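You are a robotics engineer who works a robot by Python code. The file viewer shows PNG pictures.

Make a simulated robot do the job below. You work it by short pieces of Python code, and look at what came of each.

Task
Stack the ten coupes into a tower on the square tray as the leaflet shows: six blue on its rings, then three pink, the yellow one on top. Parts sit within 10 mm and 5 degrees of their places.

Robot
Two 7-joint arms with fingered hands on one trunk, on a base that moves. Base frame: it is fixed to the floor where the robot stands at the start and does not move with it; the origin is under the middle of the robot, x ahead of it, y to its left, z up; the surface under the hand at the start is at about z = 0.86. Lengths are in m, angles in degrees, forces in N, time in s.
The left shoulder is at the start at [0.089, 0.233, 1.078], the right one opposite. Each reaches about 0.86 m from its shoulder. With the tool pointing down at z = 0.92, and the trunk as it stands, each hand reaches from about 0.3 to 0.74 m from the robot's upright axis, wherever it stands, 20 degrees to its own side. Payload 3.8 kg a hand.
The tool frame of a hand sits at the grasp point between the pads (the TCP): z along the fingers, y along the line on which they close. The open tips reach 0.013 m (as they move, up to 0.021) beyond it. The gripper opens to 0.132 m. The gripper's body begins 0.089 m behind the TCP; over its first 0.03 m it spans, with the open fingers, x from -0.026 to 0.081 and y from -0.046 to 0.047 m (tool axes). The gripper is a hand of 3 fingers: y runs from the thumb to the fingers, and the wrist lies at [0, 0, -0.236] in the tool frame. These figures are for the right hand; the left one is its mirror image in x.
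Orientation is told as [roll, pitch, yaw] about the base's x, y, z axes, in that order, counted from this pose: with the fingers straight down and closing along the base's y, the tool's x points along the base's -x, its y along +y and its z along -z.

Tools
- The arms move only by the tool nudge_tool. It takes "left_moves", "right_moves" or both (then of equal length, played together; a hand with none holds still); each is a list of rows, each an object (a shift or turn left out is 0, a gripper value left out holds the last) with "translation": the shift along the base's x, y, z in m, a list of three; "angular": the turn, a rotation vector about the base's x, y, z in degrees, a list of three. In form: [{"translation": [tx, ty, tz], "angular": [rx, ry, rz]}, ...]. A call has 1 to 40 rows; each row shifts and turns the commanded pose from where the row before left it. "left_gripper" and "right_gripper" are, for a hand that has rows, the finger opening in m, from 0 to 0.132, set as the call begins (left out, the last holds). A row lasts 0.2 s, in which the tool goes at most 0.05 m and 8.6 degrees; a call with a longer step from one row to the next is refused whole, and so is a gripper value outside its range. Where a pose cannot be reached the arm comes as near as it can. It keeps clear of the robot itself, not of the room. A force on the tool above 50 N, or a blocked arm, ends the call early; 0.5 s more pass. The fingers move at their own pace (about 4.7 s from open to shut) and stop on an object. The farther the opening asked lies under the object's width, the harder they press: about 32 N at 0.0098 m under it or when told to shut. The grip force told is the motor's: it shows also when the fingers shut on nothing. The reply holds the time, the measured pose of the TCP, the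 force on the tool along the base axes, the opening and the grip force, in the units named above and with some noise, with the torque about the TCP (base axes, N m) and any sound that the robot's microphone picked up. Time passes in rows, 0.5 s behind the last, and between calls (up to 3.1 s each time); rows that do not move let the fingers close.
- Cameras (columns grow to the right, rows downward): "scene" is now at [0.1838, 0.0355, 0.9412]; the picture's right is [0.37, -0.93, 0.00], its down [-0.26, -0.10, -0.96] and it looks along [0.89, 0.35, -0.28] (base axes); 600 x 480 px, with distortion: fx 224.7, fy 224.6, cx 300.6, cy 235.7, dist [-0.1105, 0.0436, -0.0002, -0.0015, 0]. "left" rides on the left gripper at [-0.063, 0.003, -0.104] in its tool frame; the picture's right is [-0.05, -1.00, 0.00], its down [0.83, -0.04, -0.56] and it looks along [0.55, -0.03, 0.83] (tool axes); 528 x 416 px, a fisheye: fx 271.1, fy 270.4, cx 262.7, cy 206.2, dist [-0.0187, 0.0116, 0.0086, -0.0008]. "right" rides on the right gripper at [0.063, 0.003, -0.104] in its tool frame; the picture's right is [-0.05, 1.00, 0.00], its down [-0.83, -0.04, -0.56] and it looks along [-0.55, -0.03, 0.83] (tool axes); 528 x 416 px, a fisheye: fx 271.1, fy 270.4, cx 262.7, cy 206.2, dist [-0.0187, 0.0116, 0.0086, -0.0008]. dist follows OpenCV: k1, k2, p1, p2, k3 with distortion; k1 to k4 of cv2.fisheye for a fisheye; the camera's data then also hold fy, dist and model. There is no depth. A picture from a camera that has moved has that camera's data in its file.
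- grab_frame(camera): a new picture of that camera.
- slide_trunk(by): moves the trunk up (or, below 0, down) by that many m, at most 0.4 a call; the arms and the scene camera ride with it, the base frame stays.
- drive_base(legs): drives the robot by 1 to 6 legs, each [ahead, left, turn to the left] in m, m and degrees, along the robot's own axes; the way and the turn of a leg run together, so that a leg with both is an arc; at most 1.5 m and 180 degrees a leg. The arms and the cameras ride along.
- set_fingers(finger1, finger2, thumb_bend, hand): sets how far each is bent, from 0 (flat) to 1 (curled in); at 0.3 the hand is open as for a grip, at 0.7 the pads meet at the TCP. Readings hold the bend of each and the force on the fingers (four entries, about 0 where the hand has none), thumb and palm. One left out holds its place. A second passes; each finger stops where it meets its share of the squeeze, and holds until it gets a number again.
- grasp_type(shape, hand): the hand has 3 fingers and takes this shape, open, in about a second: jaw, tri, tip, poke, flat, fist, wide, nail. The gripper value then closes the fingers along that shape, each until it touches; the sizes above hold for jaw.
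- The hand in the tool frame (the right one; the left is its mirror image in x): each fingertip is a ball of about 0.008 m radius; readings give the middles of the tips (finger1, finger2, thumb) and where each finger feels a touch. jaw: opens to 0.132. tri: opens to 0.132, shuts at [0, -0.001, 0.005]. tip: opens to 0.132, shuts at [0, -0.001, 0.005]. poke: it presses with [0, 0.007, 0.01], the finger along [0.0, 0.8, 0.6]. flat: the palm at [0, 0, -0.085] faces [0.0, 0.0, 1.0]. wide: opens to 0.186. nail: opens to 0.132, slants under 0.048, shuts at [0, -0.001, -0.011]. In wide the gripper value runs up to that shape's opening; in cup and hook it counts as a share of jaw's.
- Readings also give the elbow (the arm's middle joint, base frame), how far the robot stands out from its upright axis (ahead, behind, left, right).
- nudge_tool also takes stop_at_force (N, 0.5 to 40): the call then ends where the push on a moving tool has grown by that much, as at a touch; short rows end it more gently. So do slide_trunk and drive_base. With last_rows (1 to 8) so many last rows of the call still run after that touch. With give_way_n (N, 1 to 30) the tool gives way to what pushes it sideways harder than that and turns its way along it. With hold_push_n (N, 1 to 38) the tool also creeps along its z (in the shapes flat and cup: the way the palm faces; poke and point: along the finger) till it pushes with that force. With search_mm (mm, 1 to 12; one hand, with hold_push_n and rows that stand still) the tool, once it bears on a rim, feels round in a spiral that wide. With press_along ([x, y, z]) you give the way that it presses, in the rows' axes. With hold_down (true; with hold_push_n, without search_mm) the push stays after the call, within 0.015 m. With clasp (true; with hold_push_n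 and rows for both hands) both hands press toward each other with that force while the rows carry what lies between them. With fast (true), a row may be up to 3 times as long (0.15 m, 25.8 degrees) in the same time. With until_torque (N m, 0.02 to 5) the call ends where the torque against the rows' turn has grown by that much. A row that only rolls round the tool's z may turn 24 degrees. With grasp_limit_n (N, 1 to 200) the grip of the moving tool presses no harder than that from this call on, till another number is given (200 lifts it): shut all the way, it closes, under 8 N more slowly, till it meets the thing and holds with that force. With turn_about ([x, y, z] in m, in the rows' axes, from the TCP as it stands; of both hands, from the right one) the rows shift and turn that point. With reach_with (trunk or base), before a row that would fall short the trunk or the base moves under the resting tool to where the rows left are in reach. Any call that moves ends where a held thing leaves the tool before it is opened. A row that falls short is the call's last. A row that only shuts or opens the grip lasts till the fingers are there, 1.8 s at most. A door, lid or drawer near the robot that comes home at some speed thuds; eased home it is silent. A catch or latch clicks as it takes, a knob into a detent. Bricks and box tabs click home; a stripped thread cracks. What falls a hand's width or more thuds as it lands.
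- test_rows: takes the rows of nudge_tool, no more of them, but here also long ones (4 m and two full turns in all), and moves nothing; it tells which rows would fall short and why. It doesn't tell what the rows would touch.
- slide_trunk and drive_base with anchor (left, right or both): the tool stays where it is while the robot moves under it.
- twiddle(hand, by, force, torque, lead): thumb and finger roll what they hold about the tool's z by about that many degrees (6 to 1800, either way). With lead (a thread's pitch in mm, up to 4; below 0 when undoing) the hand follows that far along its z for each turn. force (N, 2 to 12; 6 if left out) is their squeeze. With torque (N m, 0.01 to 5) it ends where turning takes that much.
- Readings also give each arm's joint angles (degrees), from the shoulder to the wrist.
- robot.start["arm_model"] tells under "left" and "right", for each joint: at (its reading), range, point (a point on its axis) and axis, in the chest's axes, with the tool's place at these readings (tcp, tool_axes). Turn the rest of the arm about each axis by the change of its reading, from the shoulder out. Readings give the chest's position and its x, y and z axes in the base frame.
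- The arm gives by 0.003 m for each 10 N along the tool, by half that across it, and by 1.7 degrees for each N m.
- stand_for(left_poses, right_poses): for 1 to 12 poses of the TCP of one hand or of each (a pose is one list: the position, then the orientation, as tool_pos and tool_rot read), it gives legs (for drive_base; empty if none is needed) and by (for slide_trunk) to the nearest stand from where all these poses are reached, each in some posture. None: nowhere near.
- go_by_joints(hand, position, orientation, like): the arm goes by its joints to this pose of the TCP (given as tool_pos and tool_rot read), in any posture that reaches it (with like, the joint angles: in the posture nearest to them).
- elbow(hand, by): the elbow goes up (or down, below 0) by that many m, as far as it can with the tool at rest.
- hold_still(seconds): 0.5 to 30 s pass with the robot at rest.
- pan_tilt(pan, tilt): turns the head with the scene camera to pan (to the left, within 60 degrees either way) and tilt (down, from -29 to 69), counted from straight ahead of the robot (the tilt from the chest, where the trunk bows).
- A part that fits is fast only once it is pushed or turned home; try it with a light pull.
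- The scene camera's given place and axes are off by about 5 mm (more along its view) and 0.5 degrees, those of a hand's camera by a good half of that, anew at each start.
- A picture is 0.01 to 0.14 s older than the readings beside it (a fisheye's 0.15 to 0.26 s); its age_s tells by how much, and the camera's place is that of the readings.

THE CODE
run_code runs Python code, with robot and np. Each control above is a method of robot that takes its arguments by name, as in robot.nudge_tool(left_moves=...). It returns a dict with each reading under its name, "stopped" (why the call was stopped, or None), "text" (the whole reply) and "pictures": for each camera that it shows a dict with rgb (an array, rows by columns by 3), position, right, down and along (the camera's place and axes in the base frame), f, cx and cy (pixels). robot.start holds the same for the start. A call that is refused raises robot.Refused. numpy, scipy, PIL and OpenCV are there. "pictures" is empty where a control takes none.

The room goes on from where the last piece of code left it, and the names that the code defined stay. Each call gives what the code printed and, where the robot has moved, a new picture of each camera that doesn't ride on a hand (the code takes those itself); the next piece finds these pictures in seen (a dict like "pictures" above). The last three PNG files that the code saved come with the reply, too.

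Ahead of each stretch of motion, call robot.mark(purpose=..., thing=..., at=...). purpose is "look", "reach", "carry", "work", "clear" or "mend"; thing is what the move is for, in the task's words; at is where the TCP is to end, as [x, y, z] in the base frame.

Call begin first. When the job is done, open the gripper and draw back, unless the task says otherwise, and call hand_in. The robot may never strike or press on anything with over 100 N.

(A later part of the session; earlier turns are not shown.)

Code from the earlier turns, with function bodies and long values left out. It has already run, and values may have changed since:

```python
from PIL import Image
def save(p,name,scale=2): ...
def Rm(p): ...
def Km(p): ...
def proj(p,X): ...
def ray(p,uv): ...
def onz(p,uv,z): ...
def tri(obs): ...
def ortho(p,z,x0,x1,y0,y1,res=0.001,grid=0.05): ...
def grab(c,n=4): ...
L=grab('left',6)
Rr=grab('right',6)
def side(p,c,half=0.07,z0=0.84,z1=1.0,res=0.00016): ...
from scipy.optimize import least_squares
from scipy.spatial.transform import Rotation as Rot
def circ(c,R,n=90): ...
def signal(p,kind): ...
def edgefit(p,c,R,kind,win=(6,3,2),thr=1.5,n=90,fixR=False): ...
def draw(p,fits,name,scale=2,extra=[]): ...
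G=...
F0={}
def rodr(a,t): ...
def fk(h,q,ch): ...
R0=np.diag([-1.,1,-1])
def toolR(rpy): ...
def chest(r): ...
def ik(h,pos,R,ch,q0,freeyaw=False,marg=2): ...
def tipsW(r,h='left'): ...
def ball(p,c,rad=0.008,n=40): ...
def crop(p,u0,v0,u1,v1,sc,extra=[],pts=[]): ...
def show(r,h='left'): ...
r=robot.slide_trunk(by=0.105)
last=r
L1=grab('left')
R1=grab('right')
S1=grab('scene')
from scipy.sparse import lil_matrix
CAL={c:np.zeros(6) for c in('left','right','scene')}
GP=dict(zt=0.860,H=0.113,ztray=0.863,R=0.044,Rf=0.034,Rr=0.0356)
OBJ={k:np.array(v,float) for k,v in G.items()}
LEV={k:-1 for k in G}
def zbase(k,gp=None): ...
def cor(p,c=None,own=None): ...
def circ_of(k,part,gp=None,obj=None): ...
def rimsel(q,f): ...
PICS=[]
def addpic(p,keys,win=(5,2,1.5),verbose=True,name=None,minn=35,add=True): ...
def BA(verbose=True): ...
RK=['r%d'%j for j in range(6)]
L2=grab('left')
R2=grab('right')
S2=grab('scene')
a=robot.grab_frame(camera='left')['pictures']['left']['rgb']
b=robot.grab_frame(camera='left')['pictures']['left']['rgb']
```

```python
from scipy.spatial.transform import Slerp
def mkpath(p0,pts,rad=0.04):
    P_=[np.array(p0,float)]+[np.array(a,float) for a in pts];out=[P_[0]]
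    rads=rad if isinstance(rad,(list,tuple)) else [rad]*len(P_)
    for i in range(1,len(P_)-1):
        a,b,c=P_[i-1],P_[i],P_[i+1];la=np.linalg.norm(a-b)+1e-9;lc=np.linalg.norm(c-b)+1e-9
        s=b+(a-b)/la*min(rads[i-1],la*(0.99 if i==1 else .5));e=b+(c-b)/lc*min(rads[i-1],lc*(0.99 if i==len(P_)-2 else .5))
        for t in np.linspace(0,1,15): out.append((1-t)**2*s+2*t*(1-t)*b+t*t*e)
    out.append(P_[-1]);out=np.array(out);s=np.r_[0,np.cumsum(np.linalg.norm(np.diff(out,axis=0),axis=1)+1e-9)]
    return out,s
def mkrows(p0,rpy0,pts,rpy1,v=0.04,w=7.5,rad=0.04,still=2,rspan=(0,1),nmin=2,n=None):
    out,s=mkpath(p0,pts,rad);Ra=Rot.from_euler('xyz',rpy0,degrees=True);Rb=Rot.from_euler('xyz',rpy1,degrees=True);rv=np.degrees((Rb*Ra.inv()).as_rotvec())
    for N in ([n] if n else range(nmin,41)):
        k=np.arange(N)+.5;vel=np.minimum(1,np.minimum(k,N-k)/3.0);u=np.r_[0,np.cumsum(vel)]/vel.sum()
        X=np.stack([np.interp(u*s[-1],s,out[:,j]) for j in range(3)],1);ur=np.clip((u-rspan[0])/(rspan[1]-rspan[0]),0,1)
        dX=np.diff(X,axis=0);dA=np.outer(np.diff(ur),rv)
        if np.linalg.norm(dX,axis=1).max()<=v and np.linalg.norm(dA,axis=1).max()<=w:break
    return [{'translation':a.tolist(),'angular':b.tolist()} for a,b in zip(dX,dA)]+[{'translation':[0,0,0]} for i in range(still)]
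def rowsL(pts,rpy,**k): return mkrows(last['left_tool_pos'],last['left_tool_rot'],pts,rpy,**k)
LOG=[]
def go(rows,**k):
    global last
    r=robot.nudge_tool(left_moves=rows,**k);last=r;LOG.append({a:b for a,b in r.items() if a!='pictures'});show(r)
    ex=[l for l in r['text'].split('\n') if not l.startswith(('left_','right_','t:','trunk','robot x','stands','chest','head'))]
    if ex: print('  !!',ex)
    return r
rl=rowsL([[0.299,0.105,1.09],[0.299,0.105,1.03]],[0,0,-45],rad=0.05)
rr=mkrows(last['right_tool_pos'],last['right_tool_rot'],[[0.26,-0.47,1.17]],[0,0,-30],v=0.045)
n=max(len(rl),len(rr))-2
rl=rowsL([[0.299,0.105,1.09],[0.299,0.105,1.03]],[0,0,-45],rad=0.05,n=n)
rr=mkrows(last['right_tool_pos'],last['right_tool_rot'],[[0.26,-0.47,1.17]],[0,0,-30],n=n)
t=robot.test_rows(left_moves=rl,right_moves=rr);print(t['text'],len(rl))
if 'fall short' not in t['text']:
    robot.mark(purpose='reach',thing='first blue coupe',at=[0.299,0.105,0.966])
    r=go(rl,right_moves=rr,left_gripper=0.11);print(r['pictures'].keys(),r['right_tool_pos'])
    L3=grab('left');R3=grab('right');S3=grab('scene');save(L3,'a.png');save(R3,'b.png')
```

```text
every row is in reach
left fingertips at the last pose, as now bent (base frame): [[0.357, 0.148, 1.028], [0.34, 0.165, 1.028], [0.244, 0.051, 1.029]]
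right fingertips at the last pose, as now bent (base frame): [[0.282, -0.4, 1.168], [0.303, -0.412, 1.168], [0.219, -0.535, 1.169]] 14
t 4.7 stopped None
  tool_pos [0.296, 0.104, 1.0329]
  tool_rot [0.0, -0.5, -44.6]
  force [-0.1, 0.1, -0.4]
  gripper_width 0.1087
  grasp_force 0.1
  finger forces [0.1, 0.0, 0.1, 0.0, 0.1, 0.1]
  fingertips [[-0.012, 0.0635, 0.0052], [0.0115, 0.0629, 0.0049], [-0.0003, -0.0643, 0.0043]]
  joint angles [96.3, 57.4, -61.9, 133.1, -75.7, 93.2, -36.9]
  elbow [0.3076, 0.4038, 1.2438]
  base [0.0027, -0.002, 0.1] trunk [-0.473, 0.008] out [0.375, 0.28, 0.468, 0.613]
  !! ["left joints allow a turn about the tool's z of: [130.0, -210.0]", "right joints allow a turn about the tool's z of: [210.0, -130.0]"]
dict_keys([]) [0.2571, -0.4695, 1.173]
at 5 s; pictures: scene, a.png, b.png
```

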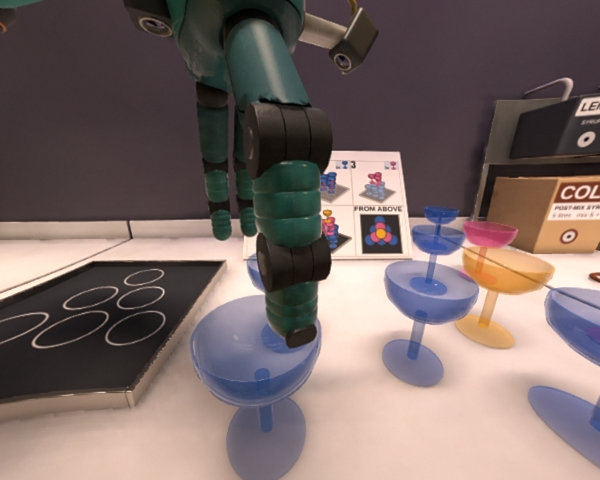

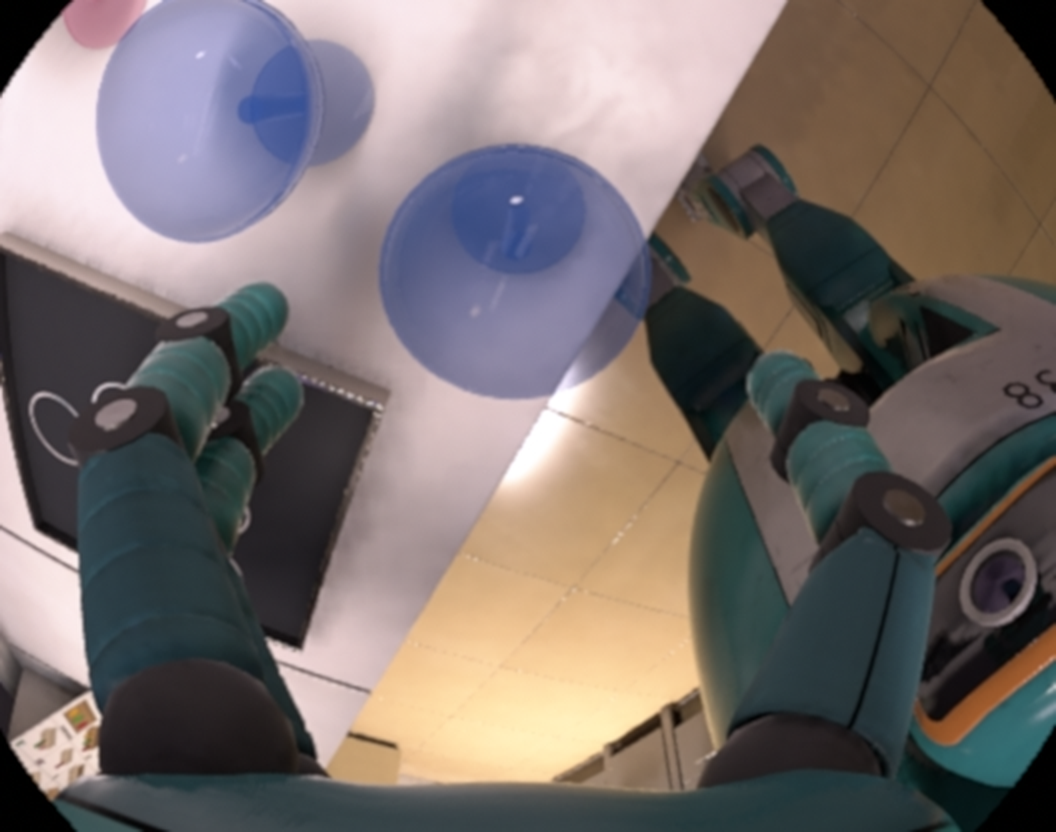

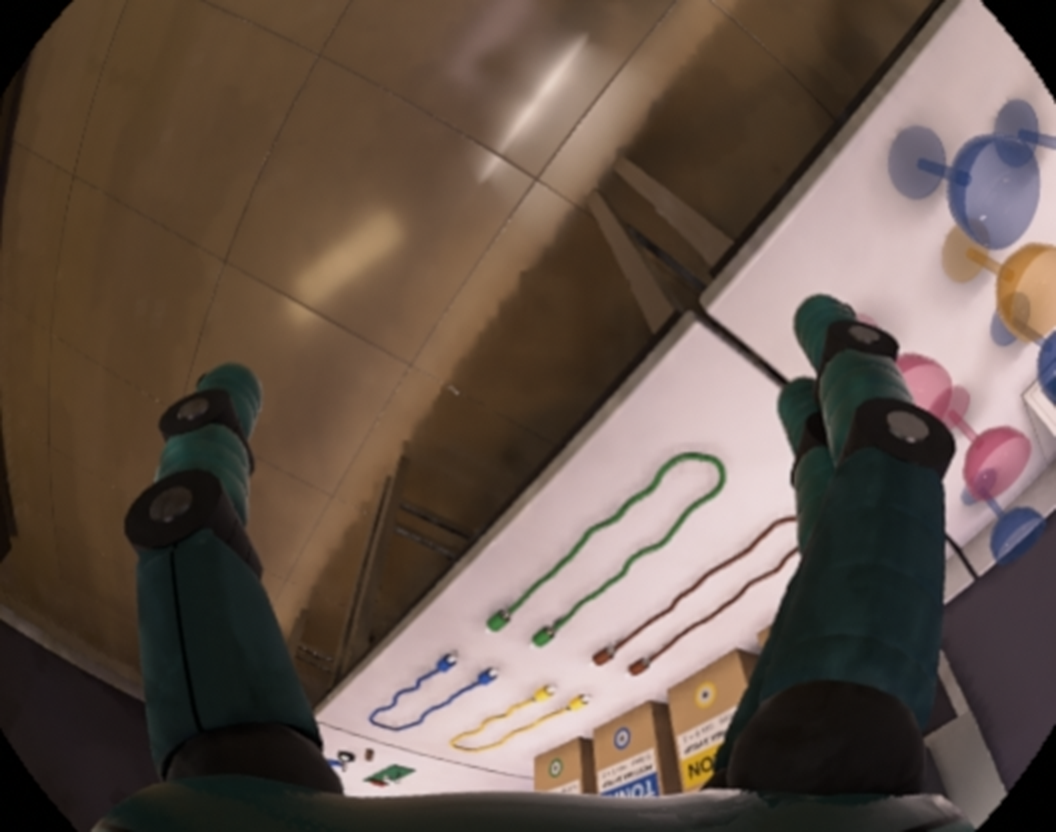

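```python
import inspect
def BA(verbose=True,extra=None):
    cams=list(CAL);gk=list(GP);ok=sorted({k for P_ in PICS for k,_,_ in P_['obs']})
    x0=np.r_[np.concatenate([CAL[c] for c in cams]),[GP[k]*1e3 for k in gk],np.concatenate([OBJ[k]*1e3 for k in ok]),np.concatenate([P_['own'] for P_ in PICS])]
    i1=18;i2=i1+len(gk);i3=i2+2*len(ok)
    sc=np.r_[[2.5]*3,[.25]*3,[2.5]*3,[.25]*3,4,4,8,[.5]*3];so=np.array([np.r_[[.4]*3,[.08]*3]*P_.get('s',1) for P_ in PICS])
    def un(x): return {c:x[6*i:6*i+6] for i,c in enumerate(cams)},dict(zip(gk,x[i1:i2]*1e-3)),{k:x[i2+2*i:i2+2*i+2]*1e-3 for i,k in enumerate(ok)},x[i3:].reshape(-1,6)
    def fp(i,cal,gp,ob,own):
        P_=PICS[i];p=P_['p'];c=cal[p['cam']]+own[i];o=p['position']+c[:3]@P_['R']*1e-3;R2=Rot.from_rotvec(np.radians(c[3:])).as_matrix().T@P_['R'];res=[np.zeros(0)]
        for k,part,C in P_['obs']:
            cc,R=circ_of(k,part,gp,ob);r=C@R2;t=(cc[2]-o[2])/r[:,2];Q=o+r*t[:,None]-cc;d=np.linalg.norm(Q,axis=1);n=Q/d[:,None]
            g=1/np.sqrt(1+(np.sum(n*r,1)/r[:,2])**2)
            e=(d-R)*g/t*p['f']-(0 if part=='ring' else gp['eb']*1e3); e=np.sign(e)*0.5*np.sqrt(np.log1p((e/0.5)**2))
            res.append(e/(0.4 if part=='ring' else 1.5))
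        return np.concatenate(res)
    def f(x):
        u=un(x);return np.concatenate([fp(i,*u) for i in range(len(PICS))]+[x[:18]/sc,(u[3]/so).ravel(),[(u[1]['zt']-0.86)/0.005]])
    N=len(f(x0));Sp=lil_matrix((N,len(x0)),dtype=int);a=0
    for i,P_ in enumerate(PICS):
        ci=cams.index(P_['p']['cam'])
        for k,part,C in P_['obs']:
            b=a+len(C);j=ok.index(k);Sp[a:b,6*ci:6*ci+6]=1;Sp[a:b,i1:i2]=1;Sp[a:b,i2+2*j:i2+2*j+2]=1;Sp[a:b,i3+6*i:i3+6*i+6]=1;a=b
    for j in list(range(18))+list(range(i3,len(x0)))+[i1]: Sp[a,j]=1;a+=1
    from scipy.optimize._numdiff import approx_derivative,group_columns
    Sp=Sp.tocsr();gr=group_columns(Sp);x=x0.copy()
    for it in range(12):
        e=f(x);J=approx_derivative(f,x,method='2-point',abs_step=1e-4,f0=e,sparsity=(Sp,gr));Hs=(J.T@J).toarray();dx=-np.linalg.solve(Hs+1e-6*np.eye(len(x)),J.T@e);s=1
        while np.sum(f(x+s*dx)**2)>np.sum(e**2) and s>0.01: s/=2
        x+=s*dx
        if abs(s*dx).max()<0.01: break
    sd=np.sqrt(np.diag(np.linalg.inv(Hs+1e-6*np.eye(len(x)))))
    cal,gp,ob,own=un(x);CAL.update(cal);GP.update({k:float(v) for k,v in gp.items()});OBJ.update(ob)
    for P_,o in zip(PICS,own):P_['own']=o
    if verbose:
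        for i,c in enumerate(cams):print(c,CAL[c].round(2),sd[6*i:6*i+6].round(2))
        print({k:round(v,4) for k,v in GP.items()},sd[i1:i2].round(2))
        print('; '.join('%s %s'%(k,OBJ[k]) for k in ok));print('xy sd',sd[i2:i2+2].round(2))
        for i in range(max(0,len(PICS)-7),len(PICS)):print(i,PICS[i]['p']['cam'],own[i].round(2),np.std(fp(i,cal,gp,ob,own)).round(2))
GP['eb']=0.0002
for i in(1,3): PICS[i]['s']=10
PICS[4]['s']=5
addpic(L3,['B1','B2'],win=(14,5,2),name='a.png');addpic(R3,['B3','B4','Y','P2'],win=(8,3,2),name='b.png')
addpic(S3,['B1','B3','B4','Y']+RK[:5],win=(5,3,1.5),verbose=False)
BA()
```

```text
B1 rim [0.2974 0.1005] d(mm) [-2.2 -4.2] 71 0.22
   B1 foot [0.2974 0.1011] d(mm) [-2.2 -3.5] 78 0.33
   B2 rim [0.4111 0.1351] d(mm) [-4.1 -4.5] 47 0.18
   B2 foot [0.4119 0.1361] d(mm) [-3.3 -3.5] 85 0.26
   B3 foot [ 0.4229 -0.0241] d(mm) [ 0.6 -7.7] 83 0.6
   B4 rim [ 0.4029 -0.1572] d(mm) [ 0.2 -7. ] 45 0.42
   B4 foot [ 0.4028 -0.1575] d(mm) [ 0.  -7.3] 90 0.37
   Y foot [ 0.5105 -0.1223] d(mm) [ 0.6 -7.2] 87 0.61
   P2 rim [ 0.6993 -0.1727] d(mm) [ 1.5 -6.1] 48 0.51
   P2 foot [ 0.6992 -0.1734] d(mm) [ 1.4 -6.7] 68 0.6
left [ 1.55  3.2   3.05 -0.18  0.17 -0.24] [1.02 1.27 1.47 0.09 0.11 0.13]
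right [ 1.83  1.51  0.57  0.09 -0.09  0.1 ] [1.22 1.44 1.45 0.09 0.1  0.11]
scene [ 0.87  1.4  -9.27 -0.54  0.23  0.32] [0.97 1.6  1.06 0.1  0.15 0.09]
{'zt': 0.8627, 'H': 0.1106, 'ztray': 0.8673, 'R': 0.0437, 'Rf': 0.0342, 'Rr': 0.035, 'eb': -0.0002} [1.88 0.45 1.89 0.23 0.23 0.12 0.1 ]
B1 [0.2966 0.1055]; B2 [0.4148 0.1415]; B3 [ 0.4223 -0.0182]; B4 [ 0.4026 -0.1549]; B5 [ 0.6271 -0.0632]; B6 [ 0.8939 -0.1193]; P1 [ 0.5445 -0.2786]; P2 [ 0.7043 -0.1711]; P3 [0.5707 0.1737]; Y [ 0.5119 -0.1188]; r0 [0.3401 0.3419]; r1 [0.3942 0.4129]; r2 [0.3056 0.4241]; r3 [0.4483 0.4839]; r4 [0.3596 0.4953]; r5 [0.2709 0.5066]
xy sd [0.97 0.9 ]
1 left [-1.03  2.82  0.28  0.34 -0.32 -0.24] 0.16
2 right [0.17 0.04 0.08 0.03 0.01 0.02] 0.16
3 right [-0.51 -2.35 -6.7  -0.53  0.11  0.01] 0.16
4 scene [-0.32 -0.28 -1.26  0.03 -0.    0.01] 0.18
5 left [-0.18  0.08  0.02  0.   -0.04 -0.01] 0.17
6 right [-0.12  0.02 -0.   -0.02 -0.02 -0.01] 0.14
7 scene [ 0.02  0.03  0.03 -0.01  0.01  0.01] 0.18
at 5 s; pictures: a.png, b.png
```

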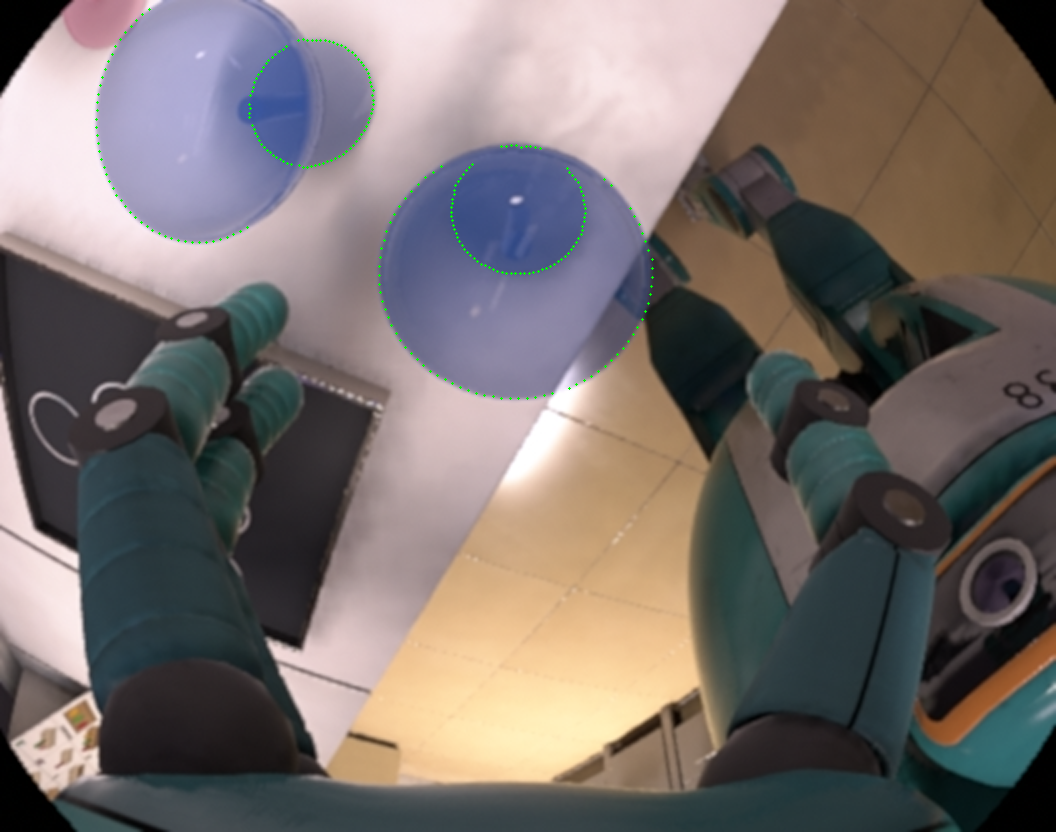

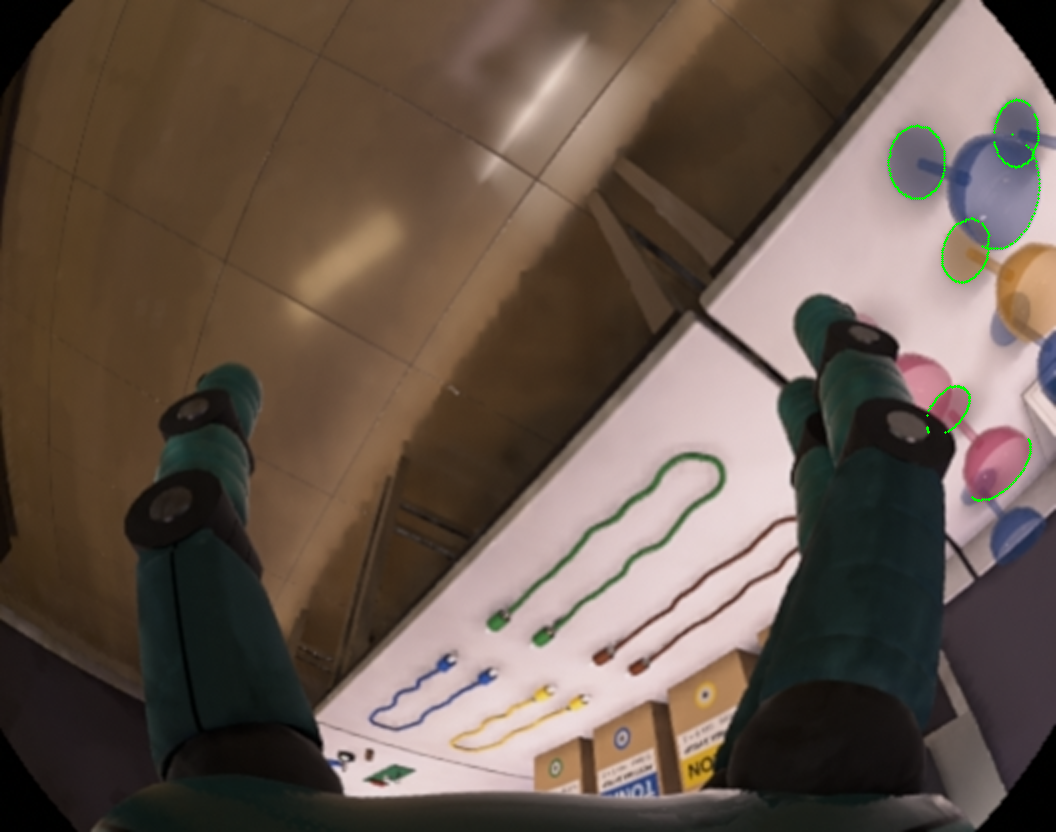

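```python
r=go(rowsL([[*OBJ['B1'],0.968]],[0,0,-45],v=0.025))
L4=grab('left');S4=grab('scene')
addpic(L4,['B1','B2'],win=(8,4,2),name='a.png');BA()
q=cor(S4);Image.fromarray(crop(q,170,250,370,480,5,[ball(q,t) for t in tipsW(last)]+[circ(*circ_of('B1','rim'))])).save('b.png')
```

```text
t 6.0 stopped None
  tool_pos [0.2974, 0.1064, 0.9684]
  tool_rot [0.2, 0.1, -45.0]
  force [-0.3, -0.3, 0.5]
  gripper_width 0.1087
  grasp_force 0.2
  finger forces [0.1, 0.0, 0.1, 0.0, 0.0, 0.0]
  fingertips [[-0.012, 0.0635, 0.0052], [0.0115, 0.0629, 0.0049], [-0.0003, -0.0643, 0.0043]]
  joint angles [89.0, 55.4, -67.7, 134.6, -86.8, 90.3, -36.9]
  elbow [0.3092, 0.4041, 1.2027]
  base [0.0027, -0.002, 0.1] trunk [-0.473, 0.008] out [0.373, 0.28, 0.466, 0.613]
  !! ["left joints allow a turn about the tool's z of: [130.0, -210.0]"]
   B1 rim [0.2979 0.1051] d(mm) [ 1.3 -0.4] 54 0.14
   B1 foot [0.2976 0.1058] d(mm) [1.  0.2] 73 0.25
   B2 foot [0.4153 0.1413] d(mm) [ 0.6 -0.2] 68 0.26
left [ 1.91  2.95  2.78 -0.16  0.16 -0.24] [0.91 1.21 1.42 0.09 0.1  0.13]
right [ 1.19  1.92  0.77  0.08 -0.1   0.12] [1.13 1.38 1.44 0.09 0.1  0.11]
scene [ 1.4   1.55 -9.1  -0.53  0.24  0.32] [0.89 1.58 0.99 0.1  0.15 0.09]
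{'zt': 0.8622, 'H': 0.1107, 'ztray': 0.8668, 'R': 0.0438, 'Rf': 0.0342, 'Rr': 0.0351, 'eb': -0.0002} [1.8  0.41 1.81 0.21 0.2  0.11 0.09]
B1 [0.2971 0.1052]; B2 [0.4154 0.1411]; B3 [ 0.4229 -0.0187]; B4 [ 0.4031 -0.1556]; B5 [ 0.6279 -0.0638]; B6 [ 0.8952 -0.1201]; P1 [ 0.5452 -0.2795]; P2 [ 0.7053 -0.1719]; P3 [0.5715 0.1734]; Y [ 0.5126 -0.1195]; r0 [0.3407 0.3418]; r1 [0.3949 0.4129]; r2 [0.3061 0.4241]; r3 [0.4491 0.4841]; r4 [0.3602 0.4955]; r5 [0.2714 0.5067]
xy sd [0.85 0.82]
2 right [0.17 0.03 0.06 0.04 0.02 0.02] 0.16
3 right [-0.53 -2.31 -6.85 -0.53  0.12  0.  ] 0.17
4 scene [-0.3  -0.28 -1.25  0.03 -0.    0.01] 0.18
5 left [-0.39 -0.12  0.05  0.02 -0.06 -0.  ] 0.16
6 right [-0.13  0.04  0.03 -0.02 -0.03 -0.01] 0.14
7 scene [ 0.03  0.03  0.03 -0.01  0.01  0.01] 0.18
8 left [ 0.24  0.28 -0.07 -0.01  0.02 -0.01] 0.17
at 6 s; pictures: scene, a.png, b.png
```

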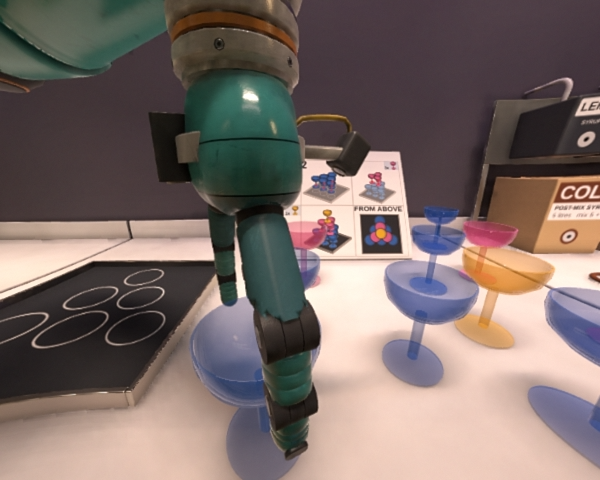

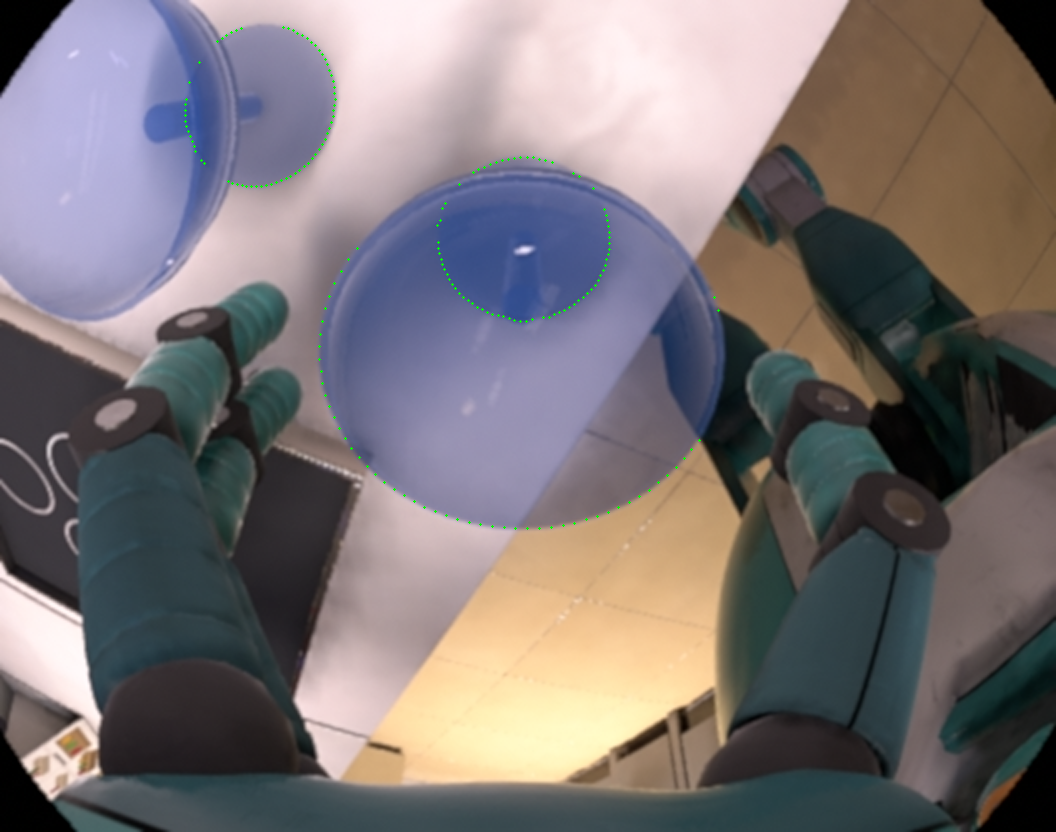

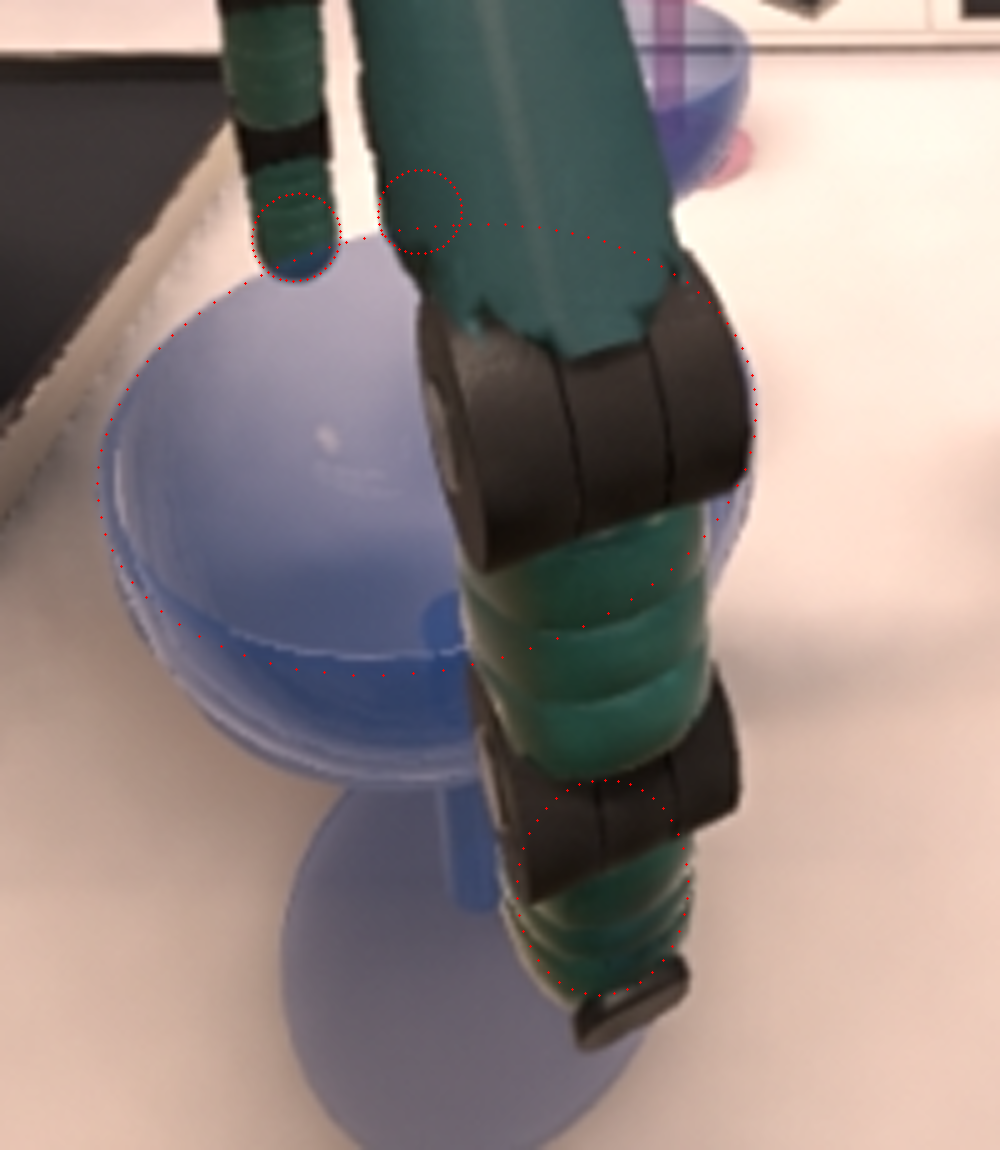

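```python
Z=lambda n:[{'translation':[0,0,0]} for i in range(n)]
r=go([{'translation':[-0.0003,-0.0008,0]}]+Z(7),left_gripper=0.07,grasp_limit_n=6)
print(r['text'])
def inhand(p,kind,r=None,name=None,dz=None,win=(8,3,2)):
    r=r or last;q=cor(p);T=np.array(r['left_tool_pos']);Rt=toolR(r['left_tool_rot']);dz=DZ if dz is None else dz
    # work in tool frame (z flipped up)
    M=R0@Rt.T;q2=dict(q);q2['position']=M@(q['position']-T)
    for k in('right','down','along'):q2[k]=M@q[k]
    fr=edgefit(q2,[0,0,dz],GP['R'],kind,win=win,fixR=False,n=180)
    pts=fr['pts'][rimsel(q2,fr)];fr['pts']=pts
    s=least_squares(lambda a:np.linalg.norm(onz(q2,pts,a[2])[:,:2]-a[:2],axis=1)-(GP['R']-0.0001),[0,0,dz],loss='cauchy',f_scale=0.0003).x
    ff=edgefit(q2,[s[0],s[1],s[2]-GP['H']+0.001],GP['Rf']-0.0002,kind,win=(5,2,1.5),fixR=True,n=120,thr=0.8)
    if name: draw(q2,[fr,ff],name)
    rim=R0@s;foot=R0@ff['c']
    print('in hand (tool mm): rim',(rim*1e3).round(1),len(pts),'foot',(foot*1e3).round(1),ff['n'],'tilt',np.degrees((foot-rim)[:2]/GP['H']).round(1))
    return rim,foot
DZ=0.0045
print('before');inhand(L4,'B',LOG[-2])
L5=grab('left');IH=inhand(L5,'B',name='a.png')
```

```text
t 8.6 stopped None
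  tool_pos [0.2972, 0.1048, 0.9682]
  tool_rot [0.2, 0.0, -45.0]
  force [0.6, -0.6, 0.7]
  gripper_width 0.077
  grasp_force 6.1
  finger forces [3.2, 3.2, 0.1, 0.0, 6.4, 0.0]
  fingertips [[-0.012, 0.0439, 0.005], [0.0117, 0.0439, 0.0054], [0.0004, -0.0519, 0.0037]]
  joint angles [89.1, 55.2, -67.7, 134.5, -86.9, 90.3, -36.8]
  elbow [0.3084, 0.4051, 1.2026]
  base [0.0027, -0.002, 0.1] trunk [-0.473, 0.008] out [0.373, 0.28, 0.465, 0.613]
  !! ["left joints allow a turn about the tool's z of: [130.0, -210.0]"]
t: 8.6
left_tool_pos: [0.2972, 0.1048, 0.9682]
left_tool_rot: [0.2, 0.0, -45.0]
left_force: [0.6, -0.6, 0.7]
left_mean force: [0.13, 0.09, -0.04]
left_wrist_torque: [-0.01, 0.0, -0.01]
left_gripper_width: 0.077
left_grasp_force: 6.1
left_shape: jaw
left_bend: [0.48, 0.48, 0.45]
left_finger forces: [3.2, 3.2, 0.1, 0.0, 6.4, 0.0]
left_fingertips: [[-0.012, 0.0439, 0.005], [0.0117, 0.0439, 0.0054], [0.0004, -0.0519, 0.0037]]
left_touch: [[-0.0108, 0.038, 0.003], [0.0102, 0.0375, 0.0044], [0.0011, -0.0465, -0.0036]]
left_joint angles: [89.1, 55.2, -67.7, 134.5, -86.9, 90.3, -36.8]
left_elbow: [0.3084, 0.4051, 1.2026]
right_tool_pos: [0.2572, -0.4696, 1.173]
right_tool_rot: [0.0, -0.5, -29.8]
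right_force: [0.0, 0.9, -0.1]
right_mean force: [-0.03, 0.09, 0.1]
right_wrist_torque: [0.01, 0.0, -0.02]
right_gripper_width: 0.1318
right_grasp_force: 0.1
right_shape: jaw
right_bend: [0.3, 0.3, 0.3]
right_finger forces: [0.0, 0.0, 0.0, 0.0, 0.1, 0.0]
right_fingertips: [[0.0115, 0.0738, 0.0045], [-0.0118, 0.0746, 0.0048], [0.0001, -0.0753, 0.0039]]
right_joint angles: [105.3, 122.7, -68.6, 114.4, 117.5, -110.1, -39.6]
right_elbow: [-0.0136, -0.5413, 1.2918]
left joints allow a turn about the tool's z of: [130.0, -210.0]
trunk travel left (down, up): [-0.473, 0.008]
robot x, y, heading: [0.0027, -0.002, 0.1]
stands out: [0.373, 0.28, 0.465, 0.613]
chest position: [-0.0085, 0.0008, 1.1769]
chest axes: [[0.9862, 0.0, -0.1655], [0.0, 1.0, 0.0], [0.1655, 0.0, 0.9862]]
head pan, tilt: [21.5, 16.4]
before
in hand (tool mm): rim [-1.1 -0.8 -4.4] 121 foot [ -1.   -1.1 105.3] 106 tilt [ 0.1 -0.2]
in hand (tool mm): rim [ 0.4 -3.  -5.5] 114 foot [  0.6  -3.2 104.3] 108 tilt [ 0.1 -0.1]
at 9 s; pictures: scene, a.png
```

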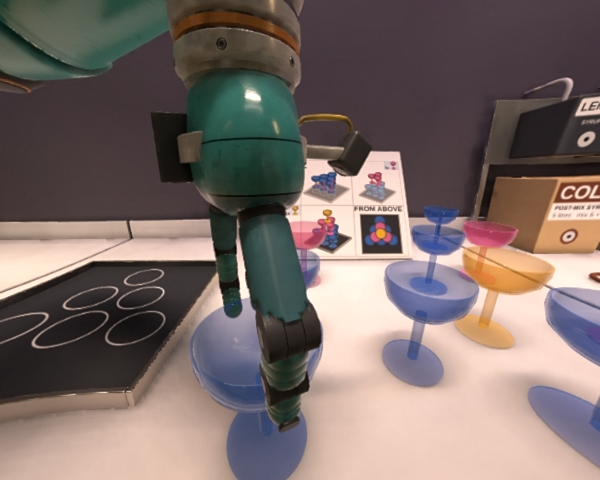

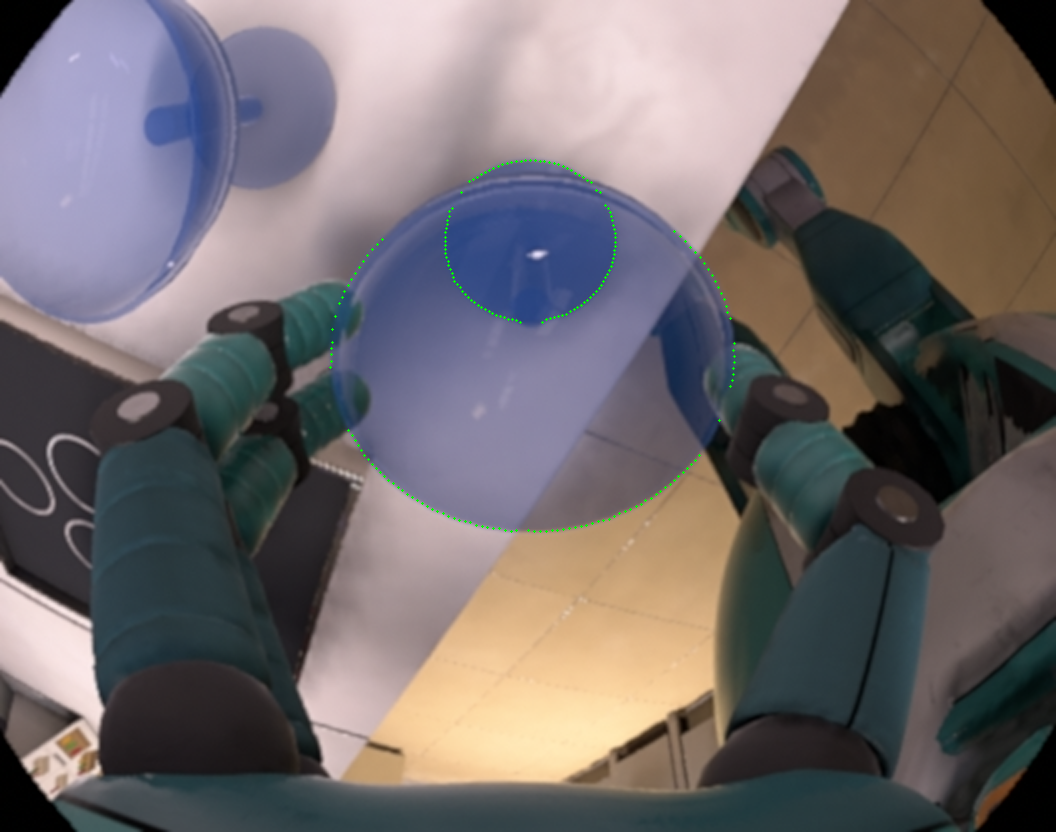

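```python
robot.mark(purpose='carry',thing='first blue coupe',at=[*OBJ['r4'],0.973])
zpick=last['left_tool_pos'][2]
r=go(rowsL([[0.298,0.112,1.015]],[0,0,-42],v=0.02,still=3));print(r.get('left_mean force'),r.get('left_touch'))
L6=grab('left');IH=inhand(L6,'B',name='a.png')
```

```text
t 10.1 stopped None
  tool_pos [0.2989, 0.1126, 1.0153]
  tool_rot [0.2, -0.1, -42.3]
  force [0.3, 0.1, -1.0]
  gripper_width 0.077
  grasp_force 5.9
  finger forces [3.2, 3.3, 0.1, 0.0, 6.4, 0.0]
  fingertips [[-0.012, 0.0439, 0.005], [0.0117, 0.0439, 0.0054], [0.0004, -0.0519, 0.0037]]
  joint angles [93.5, 58.3, -63.7, 133.8, -78.8, 92.2, -36.0]
  elbow [0.3043, 0.4131, 1.2337]
  base [0.0027, -0.002, 0.1] trunk [-0.473, 0.008] out [0.373, 0.28, 0.475, 0.613]
  !! ["left joints allow a turn about the tool's z of: [140.0, -210.0]"]
[-0.04, 0.05, -0.58] [[-0.0097, 0.0379, 0.0048], [0.0099, 0.0382, 0.0044], [0.0005, -0.0466, -0.0036]]
in hand (tool mm): rim [ 1.3 -4.7 -4.6] 109 foot [  1.4  -4.8 105.2] 106 tilt [ 0.1 -0. ]
at 10 s; pictures: scene, a.png
```

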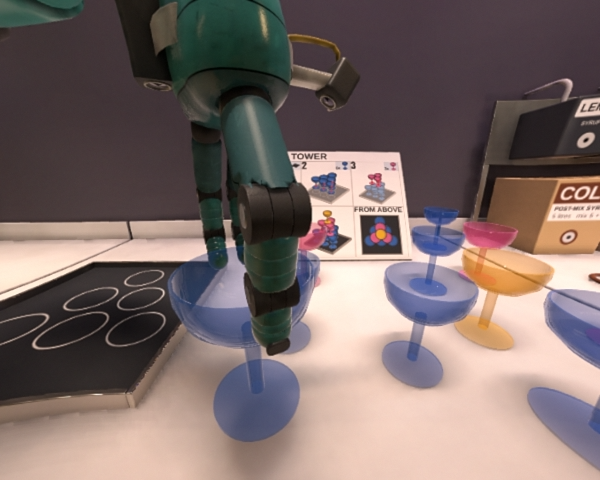

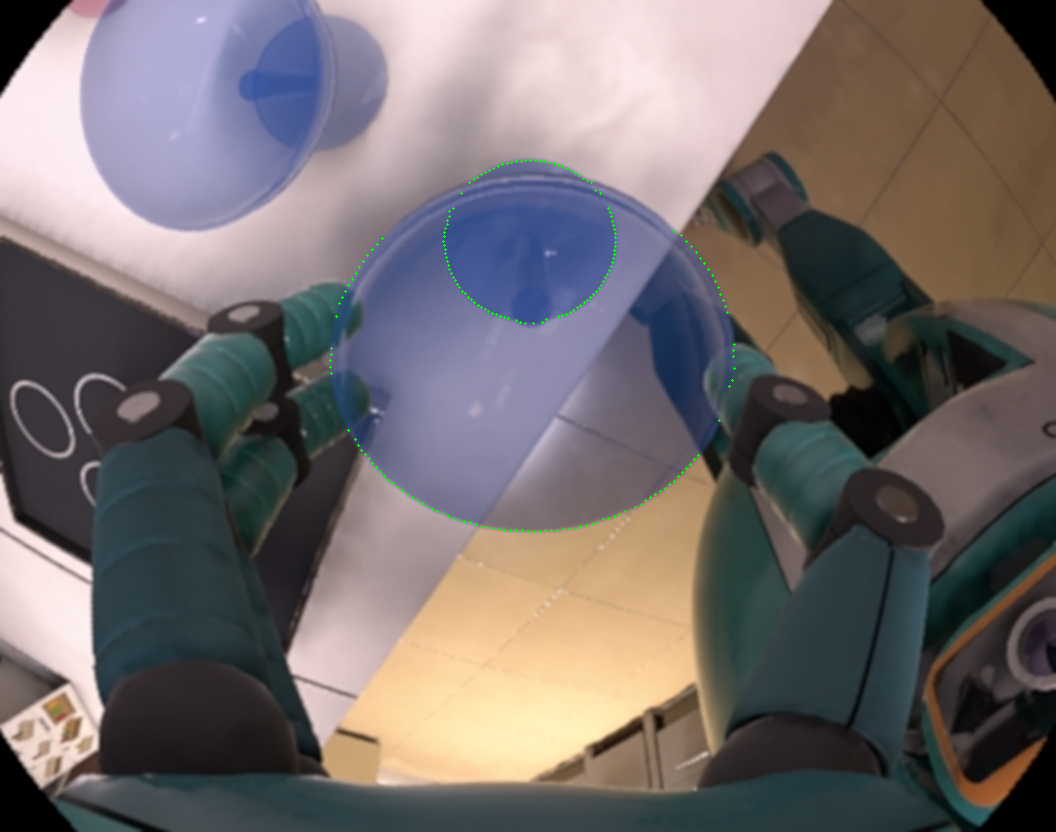

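```python
PR=[(L,robot.start),(L3,LOG[0]),(L4,LOG[1]),(L5,LOG[2]),(L6,LOG[3])]
def mount():
    global MR,MT
    MR=Rot.from_matrix([Rm(p)@toolR(r['left_tool_rot']) for p,r in PR]).mean().as_matrix()
    o=np.array([(p['position']-r['left_tool_pos'])@(Rm(p).T@MR) for p,r in PR]);MT=o.mean(0);return o
print(mount()*1e3)
def tcp_of(p):
    Rt=Rm(p).T@MR;return p['position']-Rt@MT,Rt
def rpy_of(Rt): return Rot.from_matrix(Rt@R0).as_euler('xyz',degrees=True)
for p,r in PR: T,Rt=tcp_of(p);print(T,rpy_of(Rt).round(2),r['left_tool_pos'],r['left_tool_rot'])
yaw=35
off=toolR([0,0,yaw])@np.array([0.001,-0.004,0])
tgt=np.r_[OBJ['r4']-off[:2],0.99]
rows=rowsL([[0.30,0.27,1.02],[tgt[0],tgt[1],1.02],tgt],[0,0,yaw],v=0.04,rad=[0.1,0.04],still=2)
t=robot.test_rows(left_moves=rows);print(t['text'],len(rows))
if 'fall short' not in t['text']:
    r=go(rows);L7=grab('left');PR.append((L7,r));IH=inhand(L7,'B',name='a.png');addpic(L7,RK,name='b.png');BA()
```

```text
[[ -62.705     3.2397 -104.0928]
 [ -63.0472    2.7576 -104.483 ]
 [ -63.1182    3.6392 -102.8925]
 [ -62.3633    4.1002 -103.7914]
 [ -61.4675    2.3616 -102.9697]]
[0.3029 0.2165 1.1035] [ 0.09 -0.    0.02] [0.3027, 0.2165, 1.1031] [-0.1, 0.0, 0.0]
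[0.296  0.1033 1.0337] [ -0.06  -0.48 -44.57] [0.296, 0.104, 1.0329] [0.0, -0.5, -44.6]
[0.2981 0.1063 0.9676] [  0.16   0.09 -45.02] [0.2974, 0.1064, 0.9684] [0.2, 0.1, -45.0]
[0.2977 0.1055 0.9683] [  0.13   0.   -45.04] [0.2972, 0.1048, 0.9682] [0.2, 0.0, -45.0]
[0.2975 0.1127 1.0146] [  0.17  -0.12 -42.28] [0.2989, 0.1126, 1.0153] [0.2, -0.1, -42.3]
every row is in reach
left fingertips at the last pose, as now bent (base frame): [[0.342, 0.542, 0.985], [0.322, 0.528, 0.985], [0.387, 0.456, 0.986]] 16
t 13.4 stopped None
  tool_pos [0.3574, 0.4967, 0.9909]
  tool_rot [-0.1, -0.1, 34.9]
  force [-0.2, -0.1, -0.2]
  gripper_width 0.077
  grasp_force 5.8
  finger forces [3.4, 3.2, 0.0, 0.1, 6.5, 0.0]
  fingertips [[-0.012, 0.0439, 0.005], [0.0117, 0.0439, 0.0054], [0.0004, -0.0519, 0.0037]]
  joint angles [65.4, 108.9, -63.5, 106.3, -74.5, 78.1, -40.3]
  elbow [0.0681, 0.5458, 1.2778]
  base [0.0027, -0.002, 0.1] trunk [-0.473, 0.008] out [0.432, 0.28, 0.616, 0.613]
  !! ["left joints allow a turn about the tool's z of: [130.0, -210.0]"]
in hand (tool mm): rim [-1.3 -1.8 -4.6] 124 foot [ -1.8  -2.1 105.1] 80 tilt [-0.3 -0.2]
   r0 ring [0.3417 0.3422] d(mm) [1.  0.4] 47 0.22
   r1 ring [0.3956 0.4133] d(mm) [0.7 0.4] 86 0.1
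   r2 ring [0.3069 0.4246] d(mm) [0.8 0.5] 90 0.09
   r3 ring [0.4498 0.4843] d(mm) [0.7 0.2] 90 0.05
   r4 ring [0.361  0.4958] d(mm) [0.8 0.3] 89 0.11
   r5 ring [0.2723 0.5071] d(mm) [0.9 0.4] 74 0.24
left [ 1.55  2.75  2.67 -0.17  0.17 -0.21] [0.78 1.13 1.38 0.06 0.08 0.1 ]
right [ 1.17  2.11  0.74  0.09 -0.13  0.14] [1.12 1.34 1.43 0.09 0.09 0.1 ]
scene [ 1.25  1.55 -8.92 -0.54  0.28  0.33] [0.84 1.57 0.92 0.09 0.13 0.09]
{'zt': 0.8619, 'H': 0.1108, 'ztray': 0.8665, 'R': 0.0438, 'Rf': 0.0343, 'Rr': 0.0351, 'eb': -0.0002} [1.7  0.35 1.69 0.18 0.17 0.07 0.08]
B1 [0.2974 0.1054]; B2 [0.4158 0.1413]; B3 [ 0.4232 -0.0188]; B4 [ 0.4033 -0.1557]; B5 [ 0.6284 -0.064 ]; B6 [ 0.8958 -0.1206]; P1 [ 0.5454 -0.2799]; P2 [ 0.7057 -0.1723]; P3 [0.5721 0.1734]; Y [ 0.5129 -0.1197]; r0 [0.3412 0.3422]; r1 [0.3955 0.4133]; r2 [0.3067 0.4246]; r3 [0.4497 0.4844]; r4 [0.3608 0.496 ]; r5 [0.272  0.5073]
xy sd [0.69 0.71]
3 right [-0.44 -2.22 -6.95 -0.53  0.12  0.01] 0.17
4 scene [-0.3  -0.28 -1.25  0.03 -0.    0.01] 0.18
5 left [-0.39 -0.09  0.05  0.01 -0.06 -0.  ] 0.16
6 right [-0.16  0.02  0.03 -0.02 -0.04 -0.02] 0.14
7 scene [ 0.02  0.03  0.03 -0.01  0.01  0.01] 0.18
8 left [ 0.26  0.29 -0.04 -0.01  0.02 -0.01] 0.17
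9 left [-0.03  0.04  0.1  -0.02  0.03 -0.01] 0.28
at 13 s; pictures: scene, a.png, b.png
```

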